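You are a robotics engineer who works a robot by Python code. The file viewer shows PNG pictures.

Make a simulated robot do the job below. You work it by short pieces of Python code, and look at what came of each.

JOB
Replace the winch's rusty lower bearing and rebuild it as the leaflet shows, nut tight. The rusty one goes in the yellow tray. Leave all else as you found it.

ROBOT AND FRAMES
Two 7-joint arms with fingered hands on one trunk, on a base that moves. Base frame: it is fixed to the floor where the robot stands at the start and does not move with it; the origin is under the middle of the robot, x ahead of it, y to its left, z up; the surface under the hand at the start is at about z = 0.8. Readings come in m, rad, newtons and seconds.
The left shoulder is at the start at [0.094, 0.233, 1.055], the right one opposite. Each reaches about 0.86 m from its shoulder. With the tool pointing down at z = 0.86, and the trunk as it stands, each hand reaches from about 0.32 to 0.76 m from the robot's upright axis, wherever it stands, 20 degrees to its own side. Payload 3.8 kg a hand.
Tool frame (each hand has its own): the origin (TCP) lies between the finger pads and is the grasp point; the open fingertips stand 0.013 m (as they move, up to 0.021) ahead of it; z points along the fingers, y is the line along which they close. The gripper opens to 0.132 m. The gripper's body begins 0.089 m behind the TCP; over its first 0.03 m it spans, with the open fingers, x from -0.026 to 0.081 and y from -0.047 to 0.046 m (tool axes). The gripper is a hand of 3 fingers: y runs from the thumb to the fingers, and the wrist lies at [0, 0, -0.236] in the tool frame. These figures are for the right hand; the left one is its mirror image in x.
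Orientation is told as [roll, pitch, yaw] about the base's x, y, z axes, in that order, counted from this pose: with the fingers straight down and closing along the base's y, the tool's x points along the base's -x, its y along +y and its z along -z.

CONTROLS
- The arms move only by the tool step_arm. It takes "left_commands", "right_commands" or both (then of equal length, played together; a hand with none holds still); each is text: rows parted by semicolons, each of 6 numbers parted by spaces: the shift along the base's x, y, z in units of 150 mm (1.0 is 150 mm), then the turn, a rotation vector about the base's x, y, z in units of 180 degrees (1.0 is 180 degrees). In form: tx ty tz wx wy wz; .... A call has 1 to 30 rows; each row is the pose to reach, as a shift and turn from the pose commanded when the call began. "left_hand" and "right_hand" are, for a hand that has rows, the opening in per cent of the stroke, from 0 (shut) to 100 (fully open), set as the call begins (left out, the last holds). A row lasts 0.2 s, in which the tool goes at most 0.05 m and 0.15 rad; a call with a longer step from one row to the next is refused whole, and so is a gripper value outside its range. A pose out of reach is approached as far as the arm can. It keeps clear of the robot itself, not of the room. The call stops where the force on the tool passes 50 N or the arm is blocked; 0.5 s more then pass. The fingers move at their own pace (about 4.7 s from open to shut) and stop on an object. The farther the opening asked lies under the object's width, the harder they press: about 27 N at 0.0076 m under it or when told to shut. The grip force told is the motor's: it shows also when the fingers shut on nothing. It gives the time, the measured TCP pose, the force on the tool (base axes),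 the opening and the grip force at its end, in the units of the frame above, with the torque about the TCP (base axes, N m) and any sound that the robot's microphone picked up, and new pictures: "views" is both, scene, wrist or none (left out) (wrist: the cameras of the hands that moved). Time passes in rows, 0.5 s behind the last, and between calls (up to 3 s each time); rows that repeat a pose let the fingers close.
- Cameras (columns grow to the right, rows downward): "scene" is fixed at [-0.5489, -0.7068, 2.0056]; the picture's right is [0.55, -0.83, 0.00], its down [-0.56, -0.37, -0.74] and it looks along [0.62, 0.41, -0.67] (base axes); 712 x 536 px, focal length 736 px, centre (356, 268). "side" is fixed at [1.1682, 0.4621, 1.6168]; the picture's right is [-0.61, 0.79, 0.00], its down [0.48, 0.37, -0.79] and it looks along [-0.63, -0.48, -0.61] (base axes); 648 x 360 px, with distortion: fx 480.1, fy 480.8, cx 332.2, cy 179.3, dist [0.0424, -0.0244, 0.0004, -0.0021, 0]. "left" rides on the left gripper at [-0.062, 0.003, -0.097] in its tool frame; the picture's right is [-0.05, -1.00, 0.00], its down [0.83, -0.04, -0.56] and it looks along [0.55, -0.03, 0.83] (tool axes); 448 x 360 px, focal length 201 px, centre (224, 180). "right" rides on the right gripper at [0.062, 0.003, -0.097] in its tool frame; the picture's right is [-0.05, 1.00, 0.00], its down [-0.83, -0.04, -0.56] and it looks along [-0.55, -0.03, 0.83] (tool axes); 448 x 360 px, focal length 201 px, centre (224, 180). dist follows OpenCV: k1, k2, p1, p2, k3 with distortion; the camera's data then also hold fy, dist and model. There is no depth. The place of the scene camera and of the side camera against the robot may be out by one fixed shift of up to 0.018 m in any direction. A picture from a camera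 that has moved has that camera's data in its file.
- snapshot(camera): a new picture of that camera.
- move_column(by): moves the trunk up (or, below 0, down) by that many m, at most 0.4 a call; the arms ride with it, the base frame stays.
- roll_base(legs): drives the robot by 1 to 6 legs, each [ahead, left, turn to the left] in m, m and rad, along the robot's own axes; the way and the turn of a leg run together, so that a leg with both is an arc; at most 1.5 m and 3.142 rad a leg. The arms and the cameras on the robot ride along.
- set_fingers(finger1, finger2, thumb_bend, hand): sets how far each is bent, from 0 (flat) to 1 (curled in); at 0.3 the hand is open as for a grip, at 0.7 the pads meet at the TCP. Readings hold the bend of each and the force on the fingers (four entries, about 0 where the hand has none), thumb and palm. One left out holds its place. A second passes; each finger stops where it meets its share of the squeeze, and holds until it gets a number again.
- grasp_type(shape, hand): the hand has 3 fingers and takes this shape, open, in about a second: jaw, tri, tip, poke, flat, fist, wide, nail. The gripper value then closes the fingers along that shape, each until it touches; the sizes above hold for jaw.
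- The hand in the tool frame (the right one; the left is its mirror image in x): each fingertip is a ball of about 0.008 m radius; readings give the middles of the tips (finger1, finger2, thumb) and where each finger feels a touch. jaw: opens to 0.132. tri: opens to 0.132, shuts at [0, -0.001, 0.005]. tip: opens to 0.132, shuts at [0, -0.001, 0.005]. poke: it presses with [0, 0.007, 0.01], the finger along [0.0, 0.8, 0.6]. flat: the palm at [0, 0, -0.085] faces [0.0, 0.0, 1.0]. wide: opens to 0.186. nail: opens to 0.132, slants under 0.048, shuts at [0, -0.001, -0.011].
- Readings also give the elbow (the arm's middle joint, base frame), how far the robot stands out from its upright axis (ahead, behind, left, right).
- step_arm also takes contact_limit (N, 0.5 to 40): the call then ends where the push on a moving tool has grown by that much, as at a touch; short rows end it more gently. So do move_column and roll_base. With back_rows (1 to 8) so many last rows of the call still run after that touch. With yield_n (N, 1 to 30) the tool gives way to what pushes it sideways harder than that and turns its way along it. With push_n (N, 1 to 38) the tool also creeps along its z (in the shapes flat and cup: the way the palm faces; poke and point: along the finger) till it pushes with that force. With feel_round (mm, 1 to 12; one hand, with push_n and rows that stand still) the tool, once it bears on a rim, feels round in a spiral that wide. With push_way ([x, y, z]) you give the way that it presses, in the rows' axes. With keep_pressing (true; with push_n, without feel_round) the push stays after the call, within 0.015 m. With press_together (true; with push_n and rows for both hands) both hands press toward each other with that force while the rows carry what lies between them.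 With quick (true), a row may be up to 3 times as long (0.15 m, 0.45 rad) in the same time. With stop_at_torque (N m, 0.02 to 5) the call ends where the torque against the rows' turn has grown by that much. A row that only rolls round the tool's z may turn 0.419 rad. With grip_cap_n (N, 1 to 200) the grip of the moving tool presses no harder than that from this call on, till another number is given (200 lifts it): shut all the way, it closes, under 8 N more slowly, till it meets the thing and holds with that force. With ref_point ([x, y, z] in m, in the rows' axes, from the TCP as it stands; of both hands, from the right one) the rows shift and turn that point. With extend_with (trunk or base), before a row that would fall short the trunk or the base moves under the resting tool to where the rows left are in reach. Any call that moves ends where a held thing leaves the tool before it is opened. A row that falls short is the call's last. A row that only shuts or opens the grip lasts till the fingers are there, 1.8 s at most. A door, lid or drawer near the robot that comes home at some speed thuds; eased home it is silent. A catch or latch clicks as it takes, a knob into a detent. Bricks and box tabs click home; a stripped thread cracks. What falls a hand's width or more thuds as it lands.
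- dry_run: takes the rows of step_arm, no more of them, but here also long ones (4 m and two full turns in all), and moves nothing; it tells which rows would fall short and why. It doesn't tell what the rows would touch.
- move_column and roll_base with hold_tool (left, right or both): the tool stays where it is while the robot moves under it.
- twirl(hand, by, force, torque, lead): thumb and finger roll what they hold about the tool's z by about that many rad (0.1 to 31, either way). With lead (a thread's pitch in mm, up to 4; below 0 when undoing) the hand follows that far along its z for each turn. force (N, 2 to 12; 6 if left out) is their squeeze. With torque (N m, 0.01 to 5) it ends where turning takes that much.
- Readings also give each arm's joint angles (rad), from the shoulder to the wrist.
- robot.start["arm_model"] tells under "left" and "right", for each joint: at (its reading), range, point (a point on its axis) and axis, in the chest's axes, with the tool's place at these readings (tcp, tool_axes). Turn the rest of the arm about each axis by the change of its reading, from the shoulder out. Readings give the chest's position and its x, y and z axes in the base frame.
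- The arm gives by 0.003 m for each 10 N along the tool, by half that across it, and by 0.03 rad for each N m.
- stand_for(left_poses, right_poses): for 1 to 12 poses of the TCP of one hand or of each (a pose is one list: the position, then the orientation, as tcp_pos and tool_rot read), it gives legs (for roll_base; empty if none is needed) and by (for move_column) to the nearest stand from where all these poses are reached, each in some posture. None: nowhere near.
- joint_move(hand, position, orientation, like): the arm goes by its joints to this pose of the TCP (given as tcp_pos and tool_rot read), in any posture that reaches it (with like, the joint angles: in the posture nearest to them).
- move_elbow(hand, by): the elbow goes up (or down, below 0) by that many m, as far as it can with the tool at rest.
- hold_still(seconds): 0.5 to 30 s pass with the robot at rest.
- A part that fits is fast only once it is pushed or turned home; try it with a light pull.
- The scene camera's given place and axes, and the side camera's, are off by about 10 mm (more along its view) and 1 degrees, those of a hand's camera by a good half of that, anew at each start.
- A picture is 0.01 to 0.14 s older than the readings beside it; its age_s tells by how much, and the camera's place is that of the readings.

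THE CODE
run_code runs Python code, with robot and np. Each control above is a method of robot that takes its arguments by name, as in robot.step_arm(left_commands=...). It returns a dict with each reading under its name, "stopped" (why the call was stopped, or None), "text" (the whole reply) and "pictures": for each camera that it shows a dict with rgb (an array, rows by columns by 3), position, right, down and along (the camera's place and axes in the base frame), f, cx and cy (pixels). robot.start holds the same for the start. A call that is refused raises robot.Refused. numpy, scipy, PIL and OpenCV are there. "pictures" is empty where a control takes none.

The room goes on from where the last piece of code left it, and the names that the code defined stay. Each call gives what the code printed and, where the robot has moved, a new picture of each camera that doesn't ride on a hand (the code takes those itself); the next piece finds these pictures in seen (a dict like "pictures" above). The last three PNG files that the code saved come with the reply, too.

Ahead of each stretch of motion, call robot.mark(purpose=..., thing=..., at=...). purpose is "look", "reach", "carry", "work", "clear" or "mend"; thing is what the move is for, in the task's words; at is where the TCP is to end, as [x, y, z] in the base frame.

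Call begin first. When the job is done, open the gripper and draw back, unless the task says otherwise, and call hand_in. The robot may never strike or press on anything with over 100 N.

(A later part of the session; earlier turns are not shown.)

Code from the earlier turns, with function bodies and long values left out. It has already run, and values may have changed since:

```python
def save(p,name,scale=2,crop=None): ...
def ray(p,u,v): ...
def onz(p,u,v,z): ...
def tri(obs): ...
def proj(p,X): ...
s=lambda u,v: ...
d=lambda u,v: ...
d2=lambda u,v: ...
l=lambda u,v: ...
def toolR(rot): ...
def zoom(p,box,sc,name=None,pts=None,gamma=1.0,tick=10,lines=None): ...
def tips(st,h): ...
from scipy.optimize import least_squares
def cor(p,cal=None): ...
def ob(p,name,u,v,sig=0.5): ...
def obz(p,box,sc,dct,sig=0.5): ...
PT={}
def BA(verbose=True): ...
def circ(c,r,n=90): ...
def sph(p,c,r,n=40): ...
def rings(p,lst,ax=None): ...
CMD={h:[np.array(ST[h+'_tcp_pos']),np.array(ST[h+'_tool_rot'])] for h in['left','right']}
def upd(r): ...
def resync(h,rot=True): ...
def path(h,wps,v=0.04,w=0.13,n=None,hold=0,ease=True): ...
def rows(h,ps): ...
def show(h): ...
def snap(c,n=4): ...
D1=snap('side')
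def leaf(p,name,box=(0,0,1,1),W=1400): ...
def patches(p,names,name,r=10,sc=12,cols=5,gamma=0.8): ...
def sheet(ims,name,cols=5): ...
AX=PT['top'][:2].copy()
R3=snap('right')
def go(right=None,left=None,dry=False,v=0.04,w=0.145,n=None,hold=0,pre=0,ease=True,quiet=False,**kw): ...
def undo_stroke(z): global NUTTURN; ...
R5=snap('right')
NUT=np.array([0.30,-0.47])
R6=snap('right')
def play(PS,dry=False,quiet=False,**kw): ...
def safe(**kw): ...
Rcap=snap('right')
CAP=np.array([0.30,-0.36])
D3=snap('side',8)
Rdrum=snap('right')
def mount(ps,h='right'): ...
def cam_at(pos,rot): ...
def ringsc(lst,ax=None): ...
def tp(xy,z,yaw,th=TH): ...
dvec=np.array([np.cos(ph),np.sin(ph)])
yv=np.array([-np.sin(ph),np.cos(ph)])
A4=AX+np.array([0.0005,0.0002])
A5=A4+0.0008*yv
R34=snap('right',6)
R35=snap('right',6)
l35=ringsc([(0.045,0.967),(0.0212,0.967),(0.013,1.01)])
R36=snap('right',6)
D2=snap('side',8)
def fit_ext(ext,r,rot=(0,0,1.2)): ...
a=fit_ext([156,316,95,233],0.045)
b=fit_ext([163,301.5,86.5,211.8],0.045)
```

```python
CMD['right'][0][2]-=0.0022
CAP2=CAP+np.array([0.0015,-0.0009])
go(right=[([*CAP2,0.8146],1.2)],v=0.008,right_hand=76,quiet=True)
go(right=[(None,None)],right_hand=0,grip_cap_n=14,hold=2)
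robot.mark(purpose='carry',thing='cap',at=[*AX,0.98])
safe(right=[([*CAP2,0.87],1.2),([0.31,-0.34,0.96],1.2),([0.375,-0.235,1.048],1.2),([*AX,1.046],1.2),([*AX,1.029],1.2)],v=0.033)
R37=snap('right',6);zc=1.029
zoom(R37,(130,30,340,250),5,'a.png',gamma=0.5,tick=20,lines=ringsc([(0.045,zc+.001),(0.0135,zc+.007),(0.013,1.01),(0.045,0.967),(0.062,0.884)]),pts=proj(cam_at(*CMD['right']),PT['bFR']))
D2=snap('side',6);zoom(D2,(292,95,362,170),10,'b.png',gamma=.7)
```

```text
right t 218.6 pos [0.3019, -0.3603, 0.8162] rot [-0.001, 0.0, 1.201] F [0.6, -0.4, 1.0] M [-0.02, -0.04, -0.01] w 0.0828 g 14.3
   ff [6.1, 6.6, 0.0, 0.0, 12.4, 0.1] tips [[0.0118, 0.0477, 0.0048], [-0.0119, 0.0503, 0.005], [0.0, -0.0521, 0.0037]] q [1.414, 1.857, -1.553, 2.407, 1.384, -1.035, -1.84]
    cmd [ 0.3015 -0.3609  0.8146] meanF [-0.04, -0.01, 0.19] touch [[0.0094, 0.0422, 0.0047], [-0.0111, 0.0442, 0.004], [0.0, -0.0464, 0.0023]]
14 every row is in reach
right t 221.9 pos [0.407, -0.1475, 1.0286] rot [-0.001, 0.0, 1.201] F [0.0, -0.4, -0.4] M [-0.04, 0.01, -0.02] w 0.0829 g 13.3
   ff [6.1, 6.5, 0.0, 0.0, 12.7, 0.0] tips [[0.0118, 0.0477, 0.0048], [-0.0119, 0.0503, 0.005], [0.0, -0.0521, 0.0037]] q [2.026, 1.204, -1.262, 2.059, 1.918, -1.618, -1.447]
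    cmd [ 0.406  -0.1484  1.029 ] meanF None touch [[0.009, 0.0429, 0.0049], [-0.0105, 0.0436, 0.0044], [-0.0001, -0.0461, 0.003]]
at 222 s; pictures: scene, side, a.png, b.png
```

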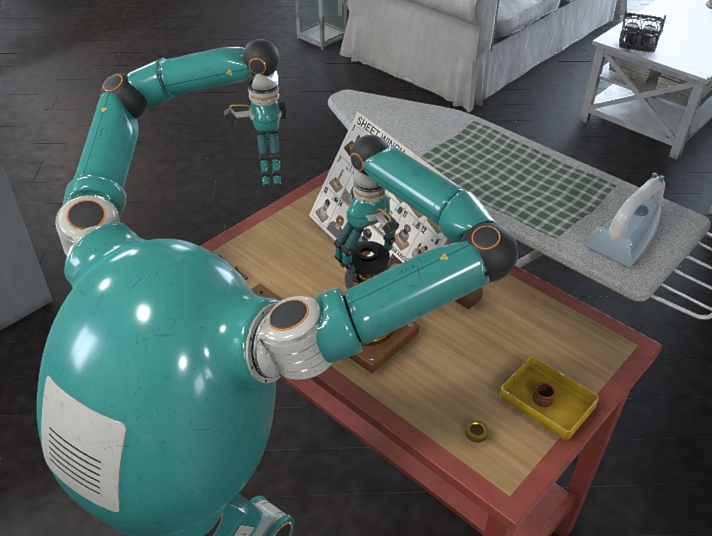

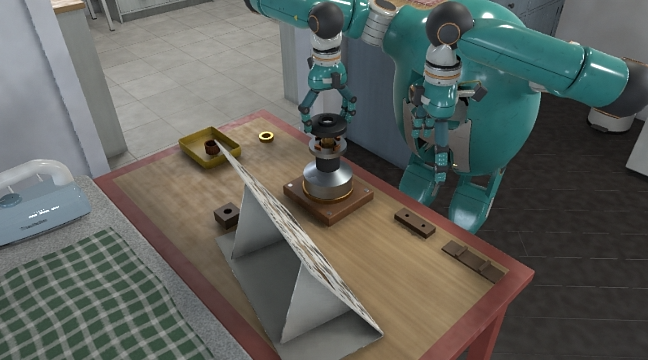

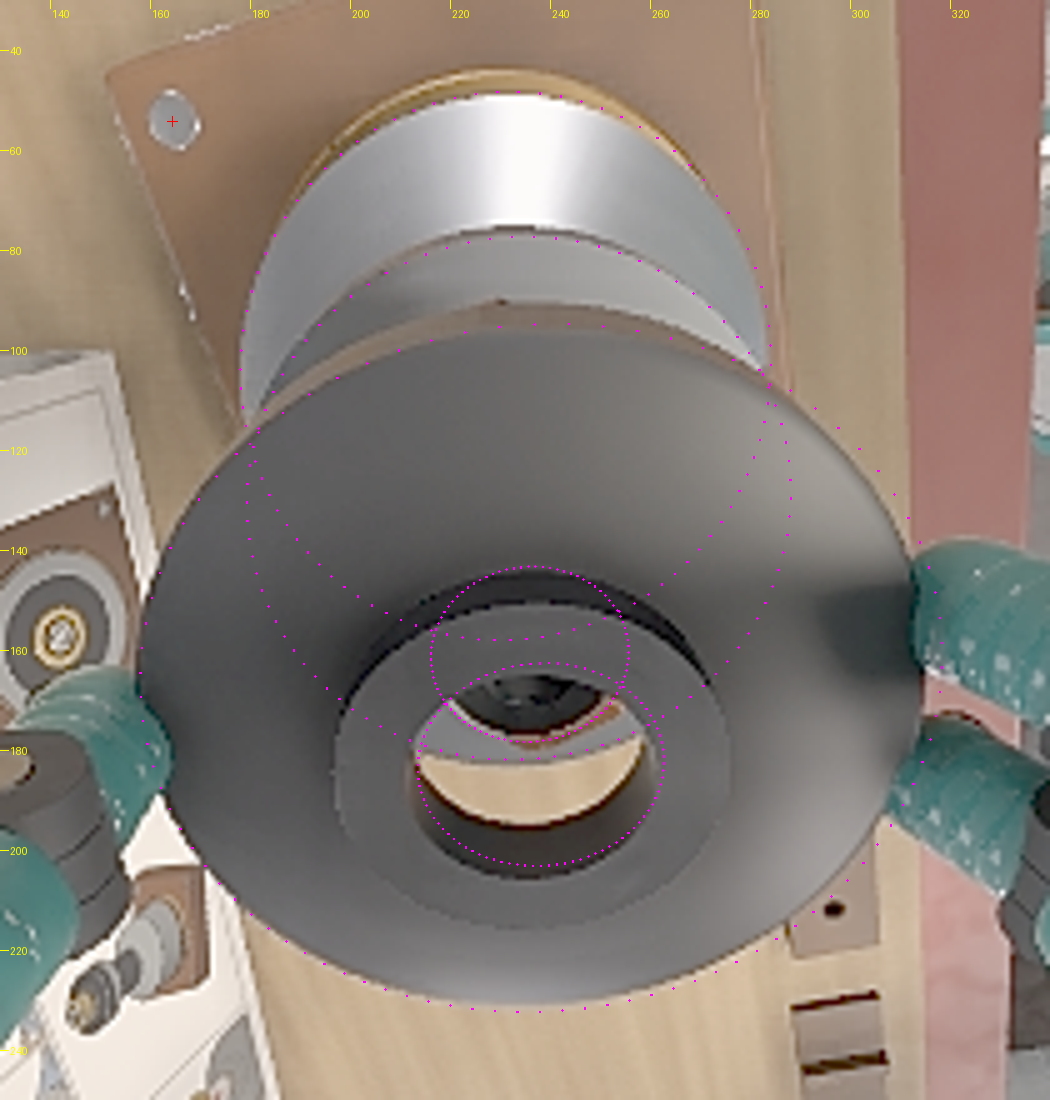

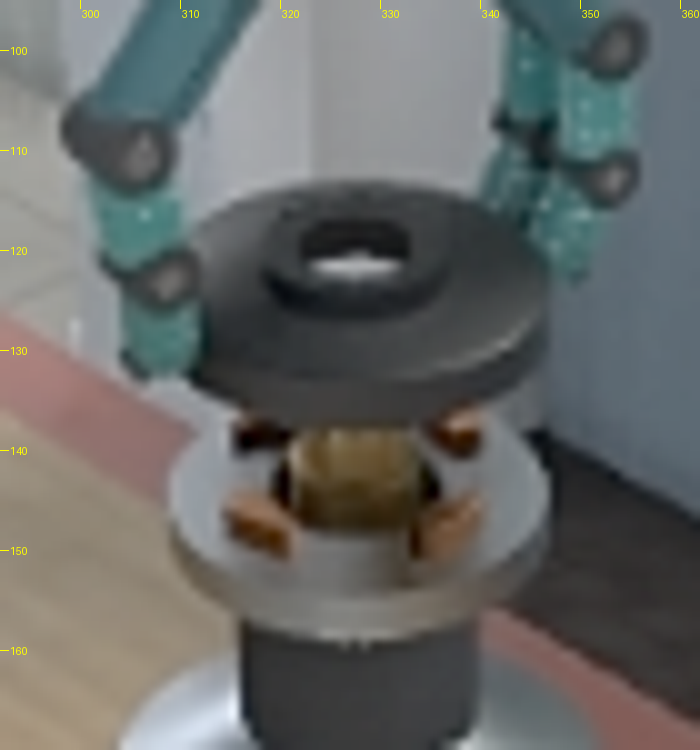

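```python
A6=AX+0.0006*yv
go(right=[([*A6,1.024],1.2),([*A6,0.975],1.2)],v=0.0028,contact_limit=6)
R38=snap('right',6)
sheet([zoom(R38,(140,30,340,280),3.7,gamma=0.6,tick=20),zoom(Rcap,(140,30,340,280),3.7,gamma=0.6,tick=20)],'a.png')
```

```text
right t 226.5 pos [0.4066, -0.1488, 0.9796] rot [0.001, 0.0, 1.201] F [-1.9, -1.1, 1.0] M [0.01, 0.0, 0.0] w 0.0828 g 13.9
   ff [7.2, 7.2, 0.0, 0.0, 13.0, 0.0] tips [[0.0118, 0.0477, 0.0048], [-0.0119, 0.0503, 0.005], [0.0, -0.0521, 0.0037]] q [1.936, 1.194, -1.307, 2.107, 1.815, -1.534, -1.428]
    cmd [ 0.4054 -0.1482  0.9796] meanF None touch [[0.0093, 0.042, 0.0055], [-0.0112, 0.0446, 0.006], [0.0003, -0.0466, 0.0033]]
STOPPED stopped in row 21 (right hand): the force on the tool changed by as much as was asked; the commanded pose now lies on the row's line, as far along as the tool got
at 227 s; pictures: scene, side, a.png
```

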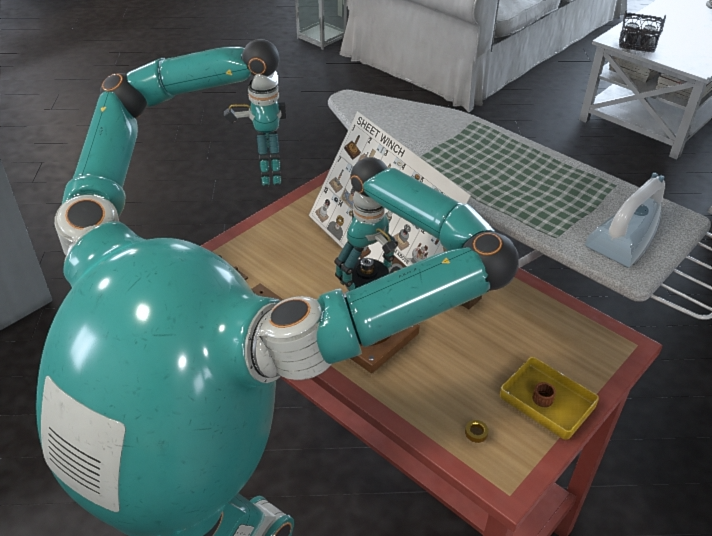

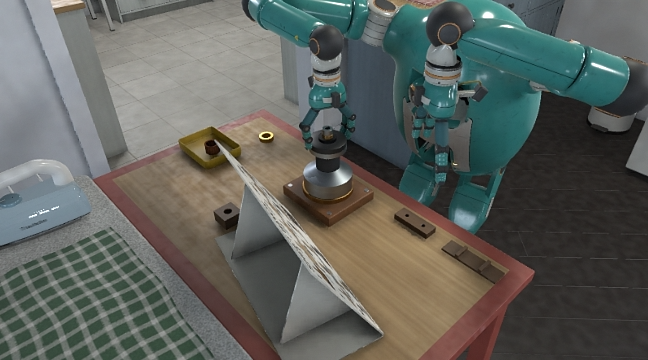

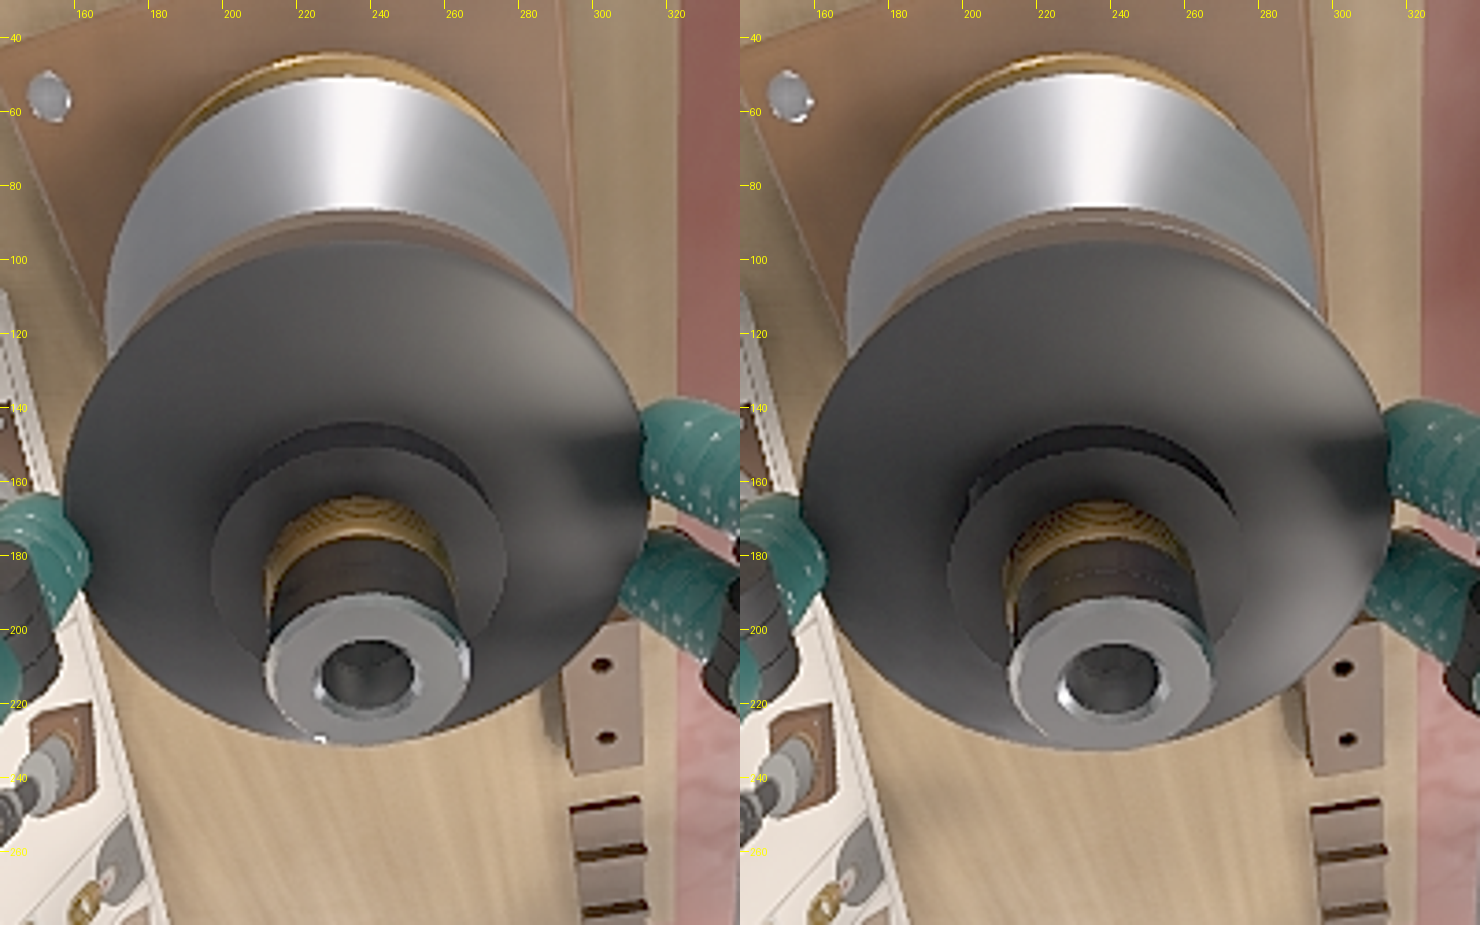

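```python
robot.mark(purpose='clear',thing='cap',at=[*AX,1.02])
go(right=[(None,None)],right_hand=77,quiet=True)
go(right=[([*A6,1.015],1.2)],v=0.02,quiet=True)
robot.mark(purpose='reach',thing='nut',at=[*NUT,0.8145])
safe(right=[([*(A6-0.05*dvec),1.03],1.2),([0.32,-0.41,0.94],1.2),([*NUT,0.87],1.2),([*NUT,0.835],1.2)],v=0.035,right_hand=44)
R39=snap('right',6)
sheet([zoom(R39,(170,90,300,230),6,gamma=0.8,lines=ringsc([(0.022,0.80),(0.022,0.815)],NUT)),zoom(R6,(170,90,300,230),6,gamma=0.8)],'a.png')
D2=snap('side',8);sheet([zoom(D2,(292,120,362,210),9,gamma=.7),zoom(D1,(292,120,362,210),9,gamma=.7)],'b.png')
```

```text
14 every row is in reach
right t 232.0 pos [0.2989, -0.4688, 0.8374] rot [0.001, 0.0, 1.201] F [0.1, 0.5, -0.3] M [0.01, 0.0, 0.04] w 0.0573 g 0.0
   ff [0.0, 0.0, 0.0, 0.0, 0.0, 0.0] tips [[0.0116, 0.0358, 0.0054], [-0.0123, 0.036, 0.0044], [-0.0002, -0.0382, 0.0041]] q [1.461, 2.068, -1.658, 2.196, 1.614, -0.976, -2.34]
    cmd [ 0.3   -0.47   0.835] meanF None touch None
at 232 s; pictures: scene, side, a.png, b.png
```

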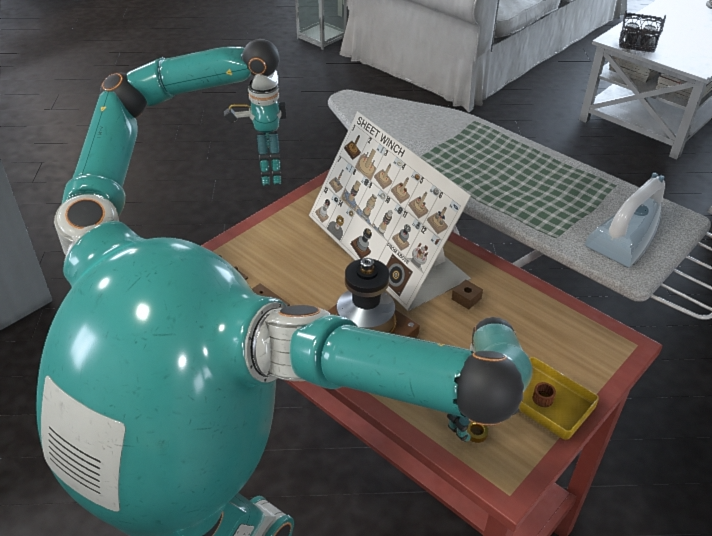

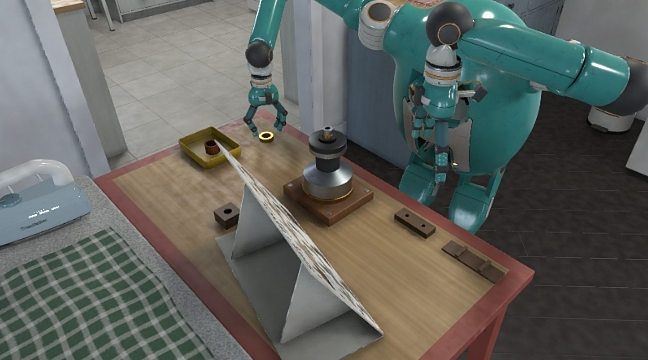

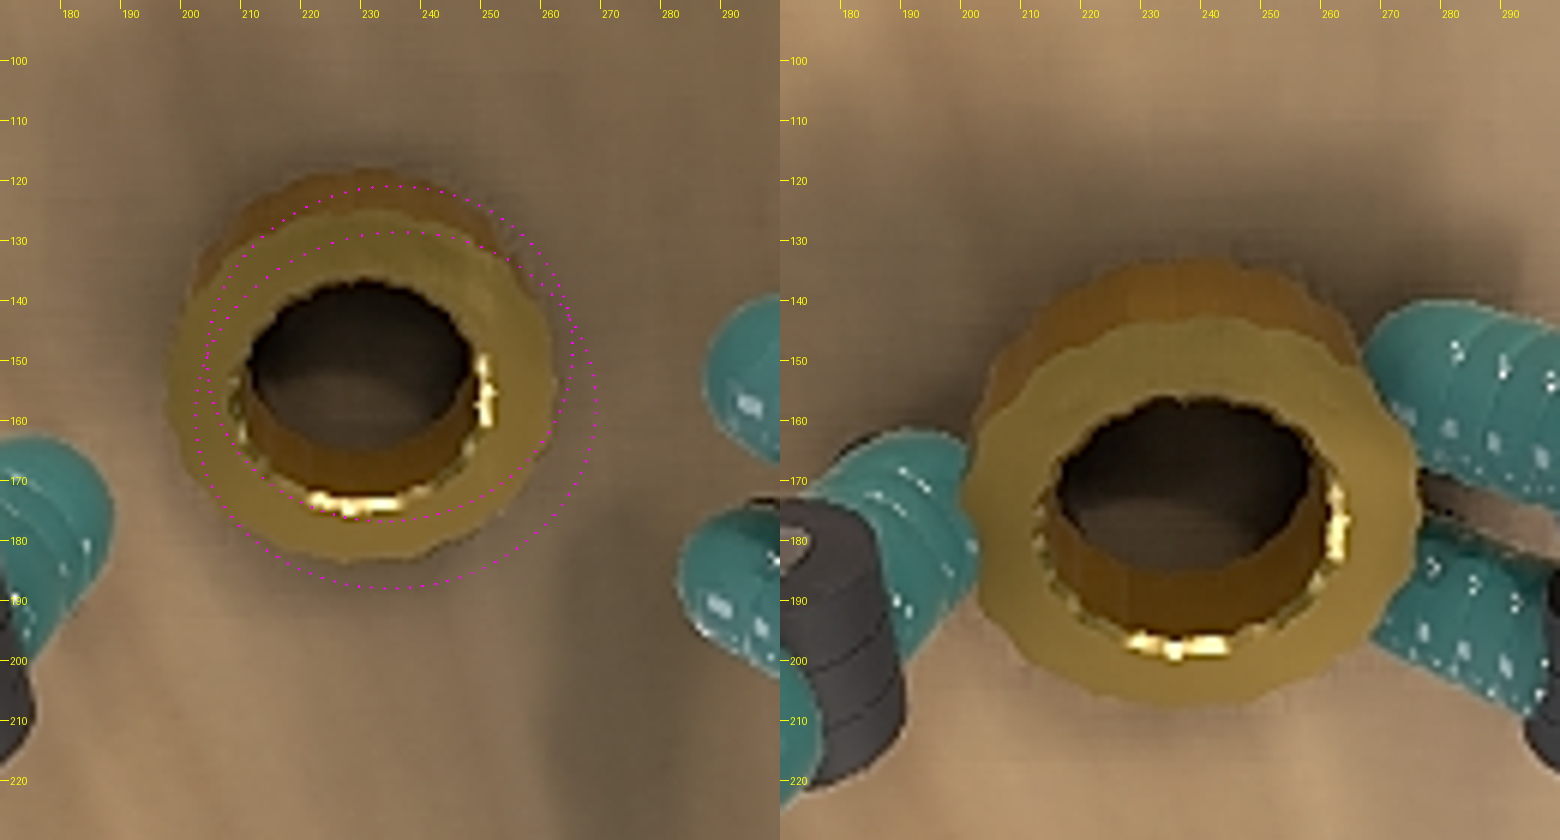

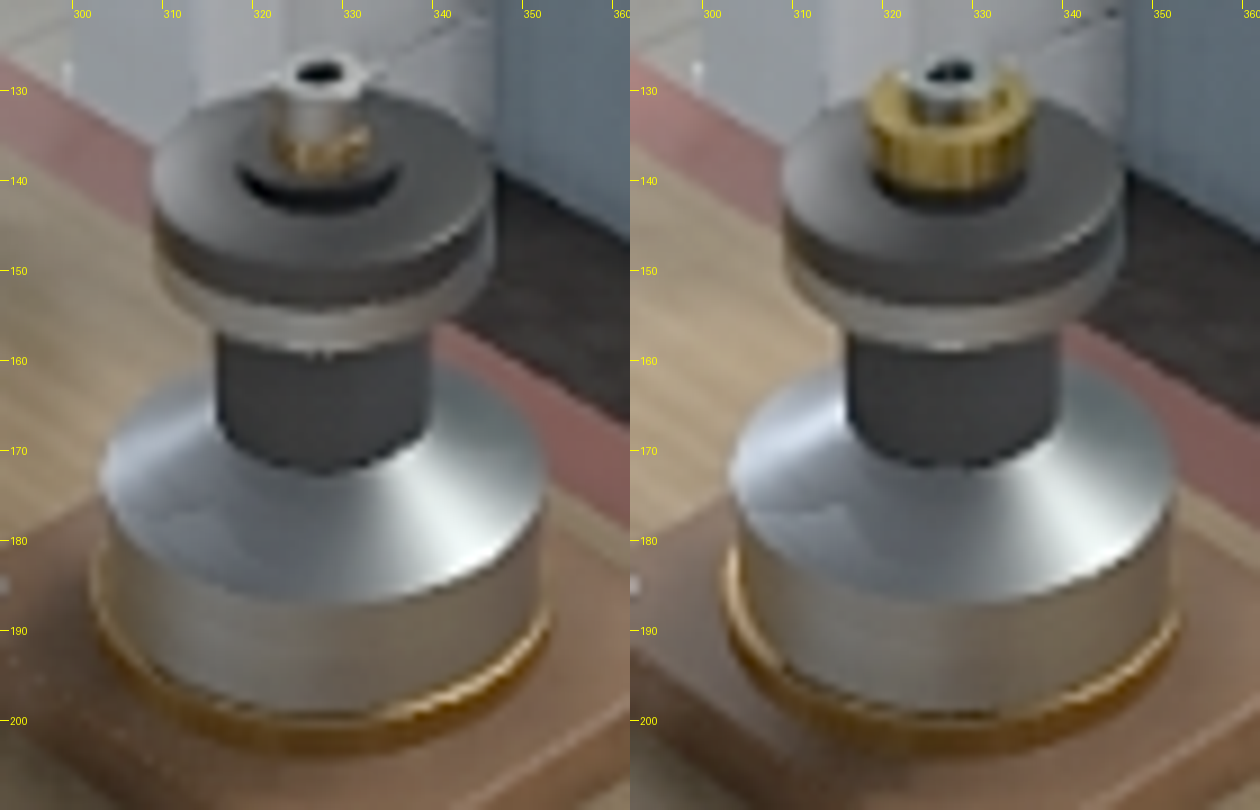

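```python
a=fit_ext([198.5,276,142.7,208.5],0.022);b=fit_ext([197.5,262.7,124.7,183.7],0.022);dl=b[0]-a[0];print(a,b,dl)
NUT2=NUT+dl[:2]
CMD['right'][0][2]+=0.0015
go(right=[([*NUT2,0.826],1.2),([*NUT2,0.8143],1.2)],v=0.008,right_hand=40)
go(right=[(None,None)],right_hand=0,grip_cap_n=20,hold=2)
robot.mark(purpose='carry',thing='nut',at=[*AX,1.008])
A7=AX+np.array([0.0015,-0.001])
safe(right=[([*NUT2,0.87],1.25),([0.32,-0.41,0.96],1.55),([0.385,-0.22,1.048],2.1),([*A7,1.046],2.4),([*A7,1.029],2.45)],v=0.033)
R40=snap('right',6);zc=1.029
zoom(R40,(150,50,320,230),6,'a.png',gamma=0.6,tick=10,lines=ringsc([(0.022,zc+.001),(0.013,1.01),(0.045,0.98),(0.0215,0.987)]))
```

```text
(array([ 0.0002, -0.0004,  0.0022]), array([-0.1,  0.1,  0.2, -0.2])) (array([ 0.003 , -0.0025, -0.0241]), array([-0.1,  0.1,  0.1, -0.1])) [ 0.0028 -0.0021 -0.0263]
right t 233.3 pos [0.3036, -0.4707, 0.8153] rot [0.001, 0.0, 1.201] F [0.7, 0.7, -0.2] M [0.02, 0.05, 0.01] w 0.0525 g 0.0
   ff [0.0, 0.3, 0.0, 0.0, 0.1, 0.1] tips [[0.0122, 0.034, 0.0054], [-0.0114, 0.0346, 0.0055], [0.0, -0.035, 0.0045]] q [1.422, 2.016, -1.686, 2.161, 1.574, -0.915, -2.321]
    cmd [ 0.3028 -0.4721  0.8143] meanF None touch None
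right t 234.8 pos [0.3037, -0.4708, 0.8151] rot [0.001, 0.0, 1.201] F [0.7, 0.2, 0.0] M [0.0, -0.01, 0.0] w 0.0361 g 19.2
   ff [9.0, 9.4, 0.0, 0.0, 18.1, 0.1] tips [[0.0116, 0.0252, 0.0049], [-0.0122, 0.0258, 0.0045], [-0.0005, -0.0257, 0.0042]] q [1.422, 2.014, -1.686, 2.159, 1.574, -0.915, -2.321]
    cmd [ 0.3028 -0.4721  0.8143] meanF [-0.07, -0.2, 0.43] touch [[0.0103, 0.0208, 0.0045], [-0.0087, 0.021, 0.0052], [0.0003, -0.0196, 0.004]]
16 every row is in reach
right t 238.5 pos [0.4094, -0.1493, 1.0279] rot [-0.005, 0.004, 2.451] F [-0.7, 1.2, -0.6] M [0.01, -0.02, 0.03] w 0.0361 g 20.8
   ff [9.1, 9.5, 0.1, 0.0, 18.1, 0.1] tips [[0.0116, 0.0252, 0.0049], [-0.0122, 0.0258, 0.0045], [-0.0005, -0.0257, 0.0042]] q [1.97, 1.192, -1.203, 2.054, 1.892, -1.648, -2.695]
    cmd [ 0.4075 -0.1494  1.029 ] meanF None touch [[0.0102, 0.0211, 0.0051], [-0.0085, 0.0214, 0.0055], [-0.0002, -0.02, 0.0039]]
at 238 s; pictures: scene, side, a.png
```

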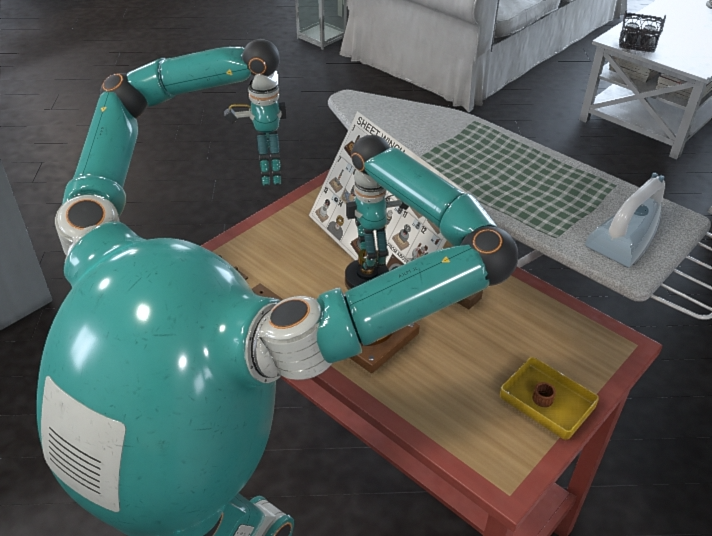

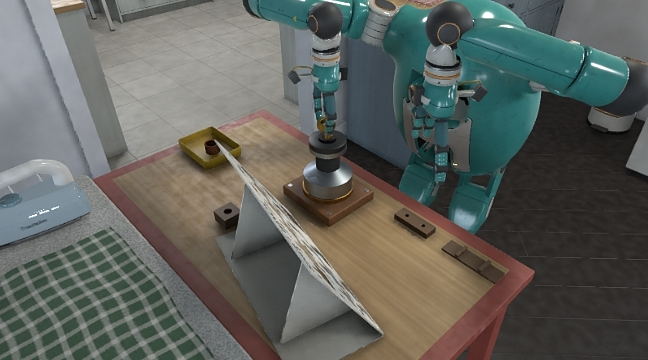

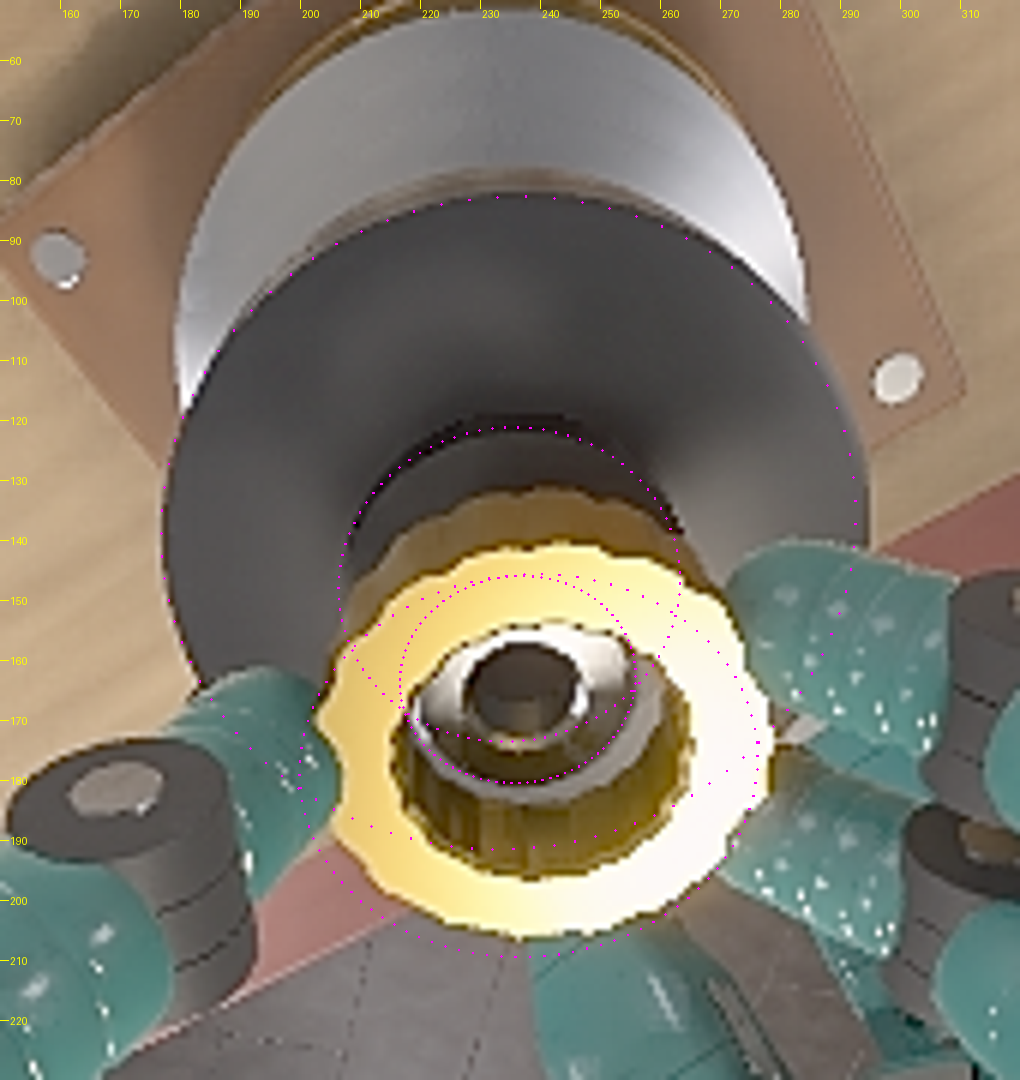

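```python
rot=(0,0,2.45)
n_=fit_ext([202,279.3,140.5,206.5],0.022,rot);nh=fit_ext([215,265.2,153.5,196.5],0.0143,rot);s_=fit_ext([217,256.7,None,181.2],0.013,rot);c_=fit_ext([176.8,294.8,82,None],0.045,rot)
print(n_,nh,s_,c_)
c=cam_at([0,0,0],rot);o,d_=ray(c,237,164.5);print(o+d_*(-0.0185-o[2])/d_[2])
```

```text
(array([-0.0003, -0.0019,  0.0012]), array([-0.1,  0.1,  0.1, -0.2])) (array([ 0.0003, -0.0021,  0.0015]), array([-0.1,  0.1,  0.2, -0.2])) (array([-0.0014,  0.0006, -0.0176]), array([0., 0., 0.])) (array([-0.0013, -0.    , -0.0461]), array([ 0.,  0., -0.]))
[-0.00178361  0.00063959 -0.0185    ]
at 238 s; pictures: none, as the robot has not moved
```

```python
A8=A7+np.array([-0.0015,0.0025]);AXC=A7+np.array([-0.0015,0.0005])
go(right=[([*A8,1.026],2.45),([*A8,1.003],2.45)],v=0.002,contact_limit=4)
R41=snap('right',6)
sheet([zoom(R41,(170,110,300,230),6,gamma=0.8),zoom(R5,(170,110,300,230),6,gamma=0.8)],'a.png')
```

```text
right t 241.9 pos [0.4074, -0.1467, 1.0074] rot [-0.005, 0.004, 2.451] F [0.5, -0.1, 0.6] M [-0.04, -0.01, -0.03] w 0.0363 g 20.2
   ff [10.7, 9.9, 0.0, 0.2, 19.4, 0.1] tips [[0.0116, 0.0252, 0.0049], [-0.0123, 0.0244, 0.0049], [-0.0005, -0.0257, 0.0042]] q [1.932, 1.185, -1.213, 2.082, 1.85, -1.616, -2.676]
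    cmd [ 0.406  -0.1469  1.0074] meanF None touch [[0.0093, 0.0205, 0.0049], [-0.0088, 0.0202, 0.0048], [0.0, -0.0196, 0.0047]]
STOPPED stopped in row 14 (right hand): the force on the tool changed by as much as was asked; the commanded pose now lies on the row's line, as far along as the tool got
at 242 s; pictures: scene, side, a.png
```

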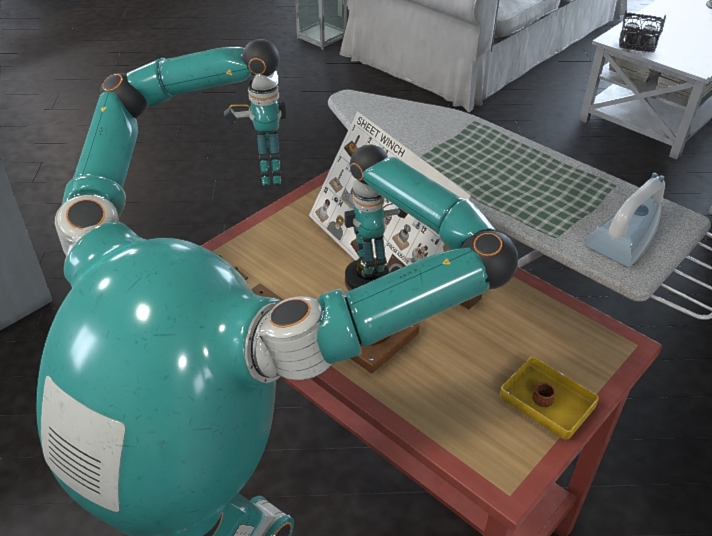

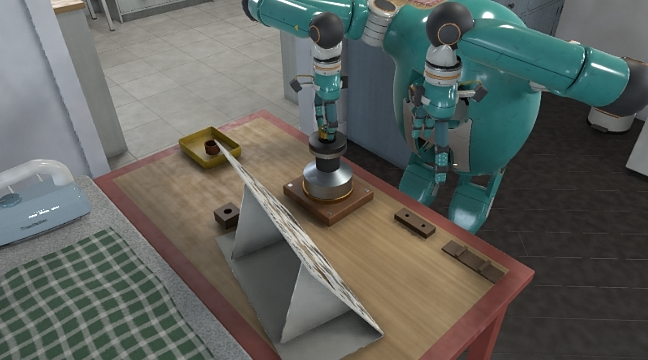

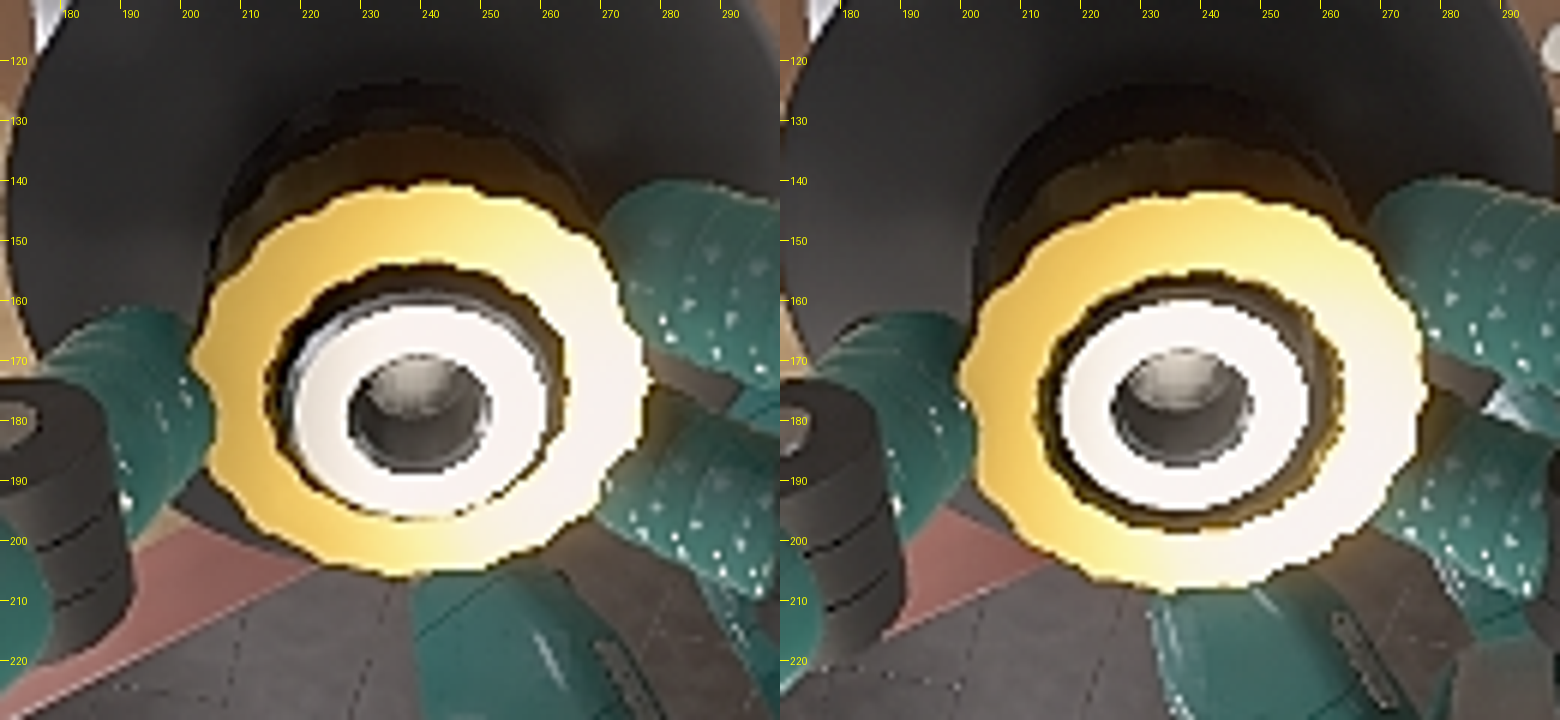

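```python
robot.mark(purpose='work',thing='nut',at=[*AX,0.9995])
off=np.array([0.0,-0.0016]);AXC=A8+off
def screw(y0,y1,z0,z1,w,off=np.zeros(2),hold=2):
    m=int(np.ceil(abs(y1-y0)/w))+1;wt=np.ones(m);wt[0]=wt[-1]=.5;s_=np.cumsum(wt)/wt.sum();out=[]
    for i,k in enumerate(s_):
        y=y0+(y1-y0)*k;a=y-y0;o=np.array([[np.cos(a),-np.sin(a)],[np.sin(a),np.cos(a)]])@off
        z=z0+(z1-z0)*k;z+=(CMD['right'][0][2]-z0)*max(0,1-(i+1)/4)
        out.append([*(AXC-o),z,0,0,y])
    return np.array(out+[out[-1]]*hold)
try:
    play({'right':screw(2.45,-3.2,1.006,1.0042,0.27,off)},stop_at_torque=0.4)
except robot.Refused as e: print(e)
R42=snap('right',6)
zoom(R42,(170,110,300,230),6,'a.png',gamma=0.8)
```

```text
right t 246.7 pos [0.4064, -0.1475, 1.0063] rot [-0.001, 0.003, 3.08] F [2.9, 1.3, 2.4] M [0.0, 0.01, 0.07] w 0.036 g 20.0
   ff [11.1, 9.2, 0.0, 0.0, 20.1, 0.0] tips [[0.0117, 0.0259, 0.0043], [-0.0123, 0.0244, 0.0049], [-0.0005, -0.0257, 0.0042]] q [2.358, 1.216, -1.754, 2.091, 1.995, -1.325, 2.873]
    cmd [ 0.4051 -0.1472  1.0042] meanF [3.92, 0.17, 3.37] touch [[0.0109, 0.0214, 0.004], [-0.009, 0.02, 0.0045], [0.0, -0.0212, 0.0041]]
at 247 s; pictures: scene, side, a.png
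```

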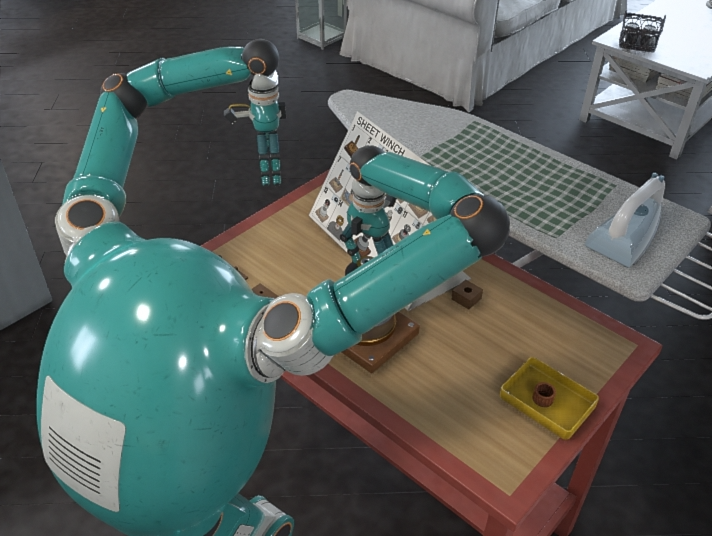

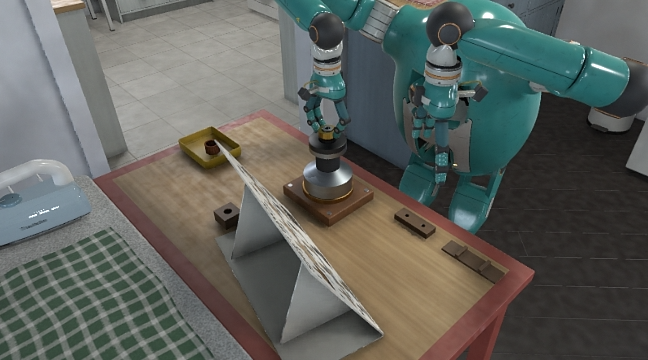

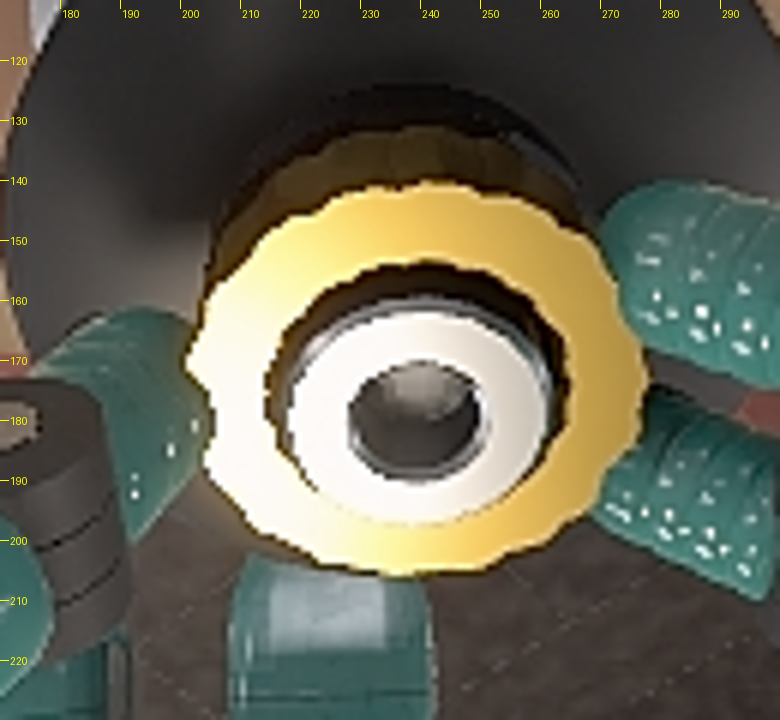

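```python
AXC=AXC+np.array([0.0004,0]);z=1.0048;DONE=5.65;ims=[]
for k in range(3):
    go(right=[([*AXC,z],None)],right_hand=39,hold=3,quiet=True)
    go(right=[([*AXC,z],2.5)],w=0.41,quiet=True)
    go(right=[(None,None)],right_hand=0,grip_cap_n=200,quiet=True)
    r=play({'right':screw(2.5,-3.1,z,z-0.0019,0.4)},stop_at_torque=0.35)
    DONE+=2.5-CMD['right'][1][2]
    ims.append(zoom(snap('right'),(170,110,300,230),4,gamma=0.8))
    if r['stopped']: break
    z-=0.0018
print(DONE,z)
sheet(ims+[zoom(R3,(170,110,300,230),4,gamma=0.8)],'a.png',2)
```

```text
right t 256.6 pos [0.4079, -0.1489, 1.0031] rot [0.0, 0.002, -3.105] F [3.0, -1.2, 0.4] M [-0.04, -0.01, 0.02] w 0.0354 g 27.1
   ff [14.9, 14.4, 0.0, 0.0, 25.9, 0.0] tips [[0.0114, 0.0241, 0.0054], [-0.0118, 0.0239, 0.0052], [0.0001, -0.0283, 0.004]] q [2.332, 1.215, -1.738, 2.089, 1.981, -1.33, 2.777]
    cmd [ 0.4064 -0.1485  1.0029] meanF [2.61, -0.88, -0.04] touch [[0.0075, 0.019, 0.0052], [-0.0092, 0.0203, 0.0051], [-0.0011, -0.0228, 0.0045]]
right t 266.7 pos [0.4066, -0.1485, 1.0029] rot [0.0, 0.005, -3.105] F [1.6, 1.9, 0.1] M [-0.05, -0.03, 0.01] w 0.0367 g 27.2
   ff [13.8, 11.7, 0.0, 0.0, 26.2, 0.0] tips [[0.0121, 0.0244, 0.0038], [-0.012, 0.0228, 0.0059], [0.0003, -0.0272, 0.0025]] q [2.316, 1.216, -1.721, 2.093, 1.97, -1.335, 2.786]
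    cmd [ 0.4064 -0.1485  1.0011] meanF [2.18, 1.5, 0.45] touch [[0.0092, 0.0207, 0.005], [-0.0096, 0.0199, 0.0051], [0.0001, -0.0223, 0.0033]]
right t 276.8 pos [0.4069, -0.1475, 1.0011] rot [0.0, 0.003, -3.101] F [1.3, 2.2, 0.5] M [-0.03, 0.0, 0.02] w 0.0363 g 27.1
   ff [13.6, 12.3, 0.0, 0.1, 27.1, 0.0] tips [[0.0113, 0.0248, 0.0052], [-0.012, 0.0241, 0.0051], [-0.0007, -0.0264, 0.0041]] q [2.311, 1.216, -1.719, 2.094, 1.967, -1.335, 2.786]
    cmd [ 0.4064 -0.1485  0.9993] meanF [1.75, 2.19, -0.35] touch [[0.0097, 0.0197, 0.0049], [-0.0091, 0.0194, 0.0049], [0.0003, -0.0211, 0.0033]]
22.450000000000003 0.9993999999999998
at 277 s; pictures: scene, side, a.png
```

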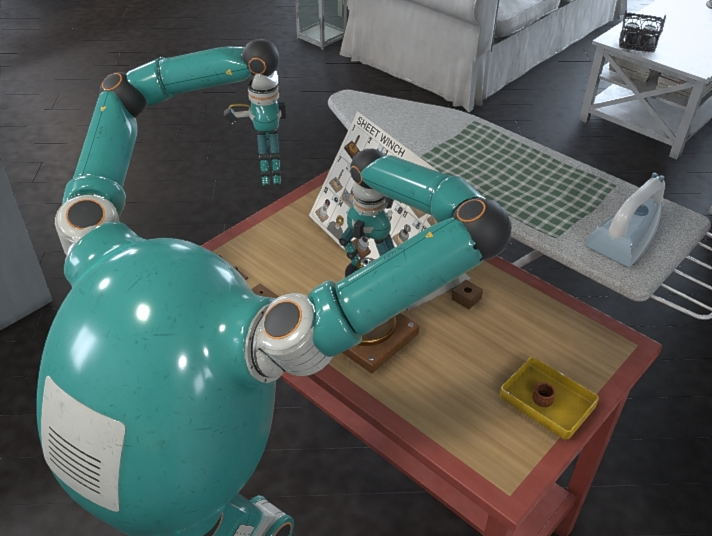

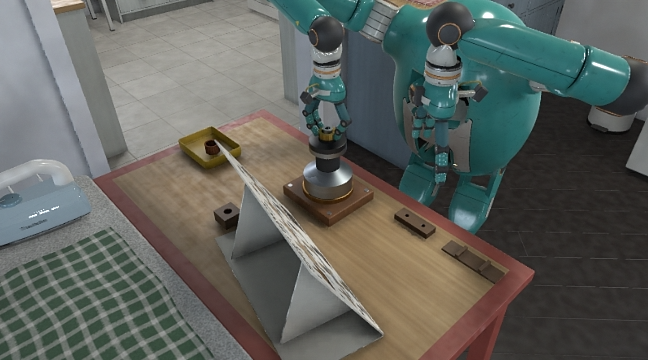

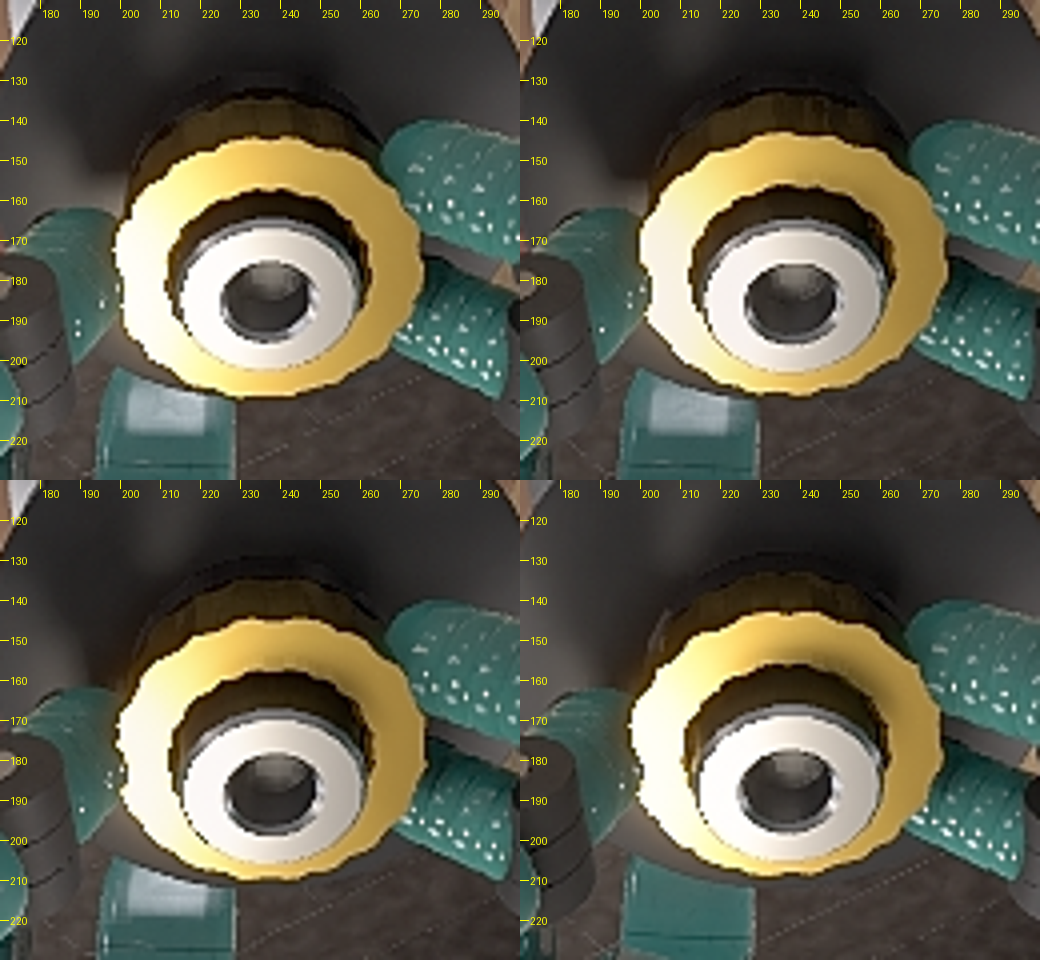

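```python
z=0.9997
go(right=[([*AXC,z],None)],right_hand=39,hold=3,quiet=True)
go(right=[([*AXC,z],2.5)],w=0.41,quiet=True)
go(right=[(None,None)],right_hand=0,quiet=True)
Ra=snap('right')
r=play({'right':screw(2.5,-1.9,z,z-0.0014,0.16,hold=0)},stop_at_torque=0.35)
print(CMD['right'])
Rb=snap('right')
sheet([zoom(p,(170,110,300,230),4,gamma=0.8) for p in(Ra,Rb,R3)],'a.png')
```

```text
right t 289.3 pos [0.4074, -0.1482, 0.9986] rot [0.003, 0.004, -1.389] F [0.3, 1.3, -0.3] M [0.0, 0.01, 0.04] w 0.0366 g 27.2
   ff [13.7, 14.0, 0.0, 0.0, 26.0, 0.1] tips [[0.0117, 0.0236, 0.0052], [-0.012, 0.0236, 0.0048], [-0.0004, -0.027, 0.0033]] q [2.157, 1.222, -1.531, 2.096, 1.915, -1.428, 1.112]
    cmd [ 0.4064 -0.1485  0.9985] meanF None touch [[0.0102, 0.0185, 0.0053], [-0.0094, 0.0195, 0.0051], [-0.0007, -0.0205, 0.0049]]
STOPPED stopped in row 26 (right hand): the torque grew by the amount asked; the commanded pose is now the measured one
[array([ 0.40639761, -0.14847488,  0.9984626 ]), array([ 0.        ,  0.        , -1.38898442])]
at 289 s; pictures: scene, side, a.png
```

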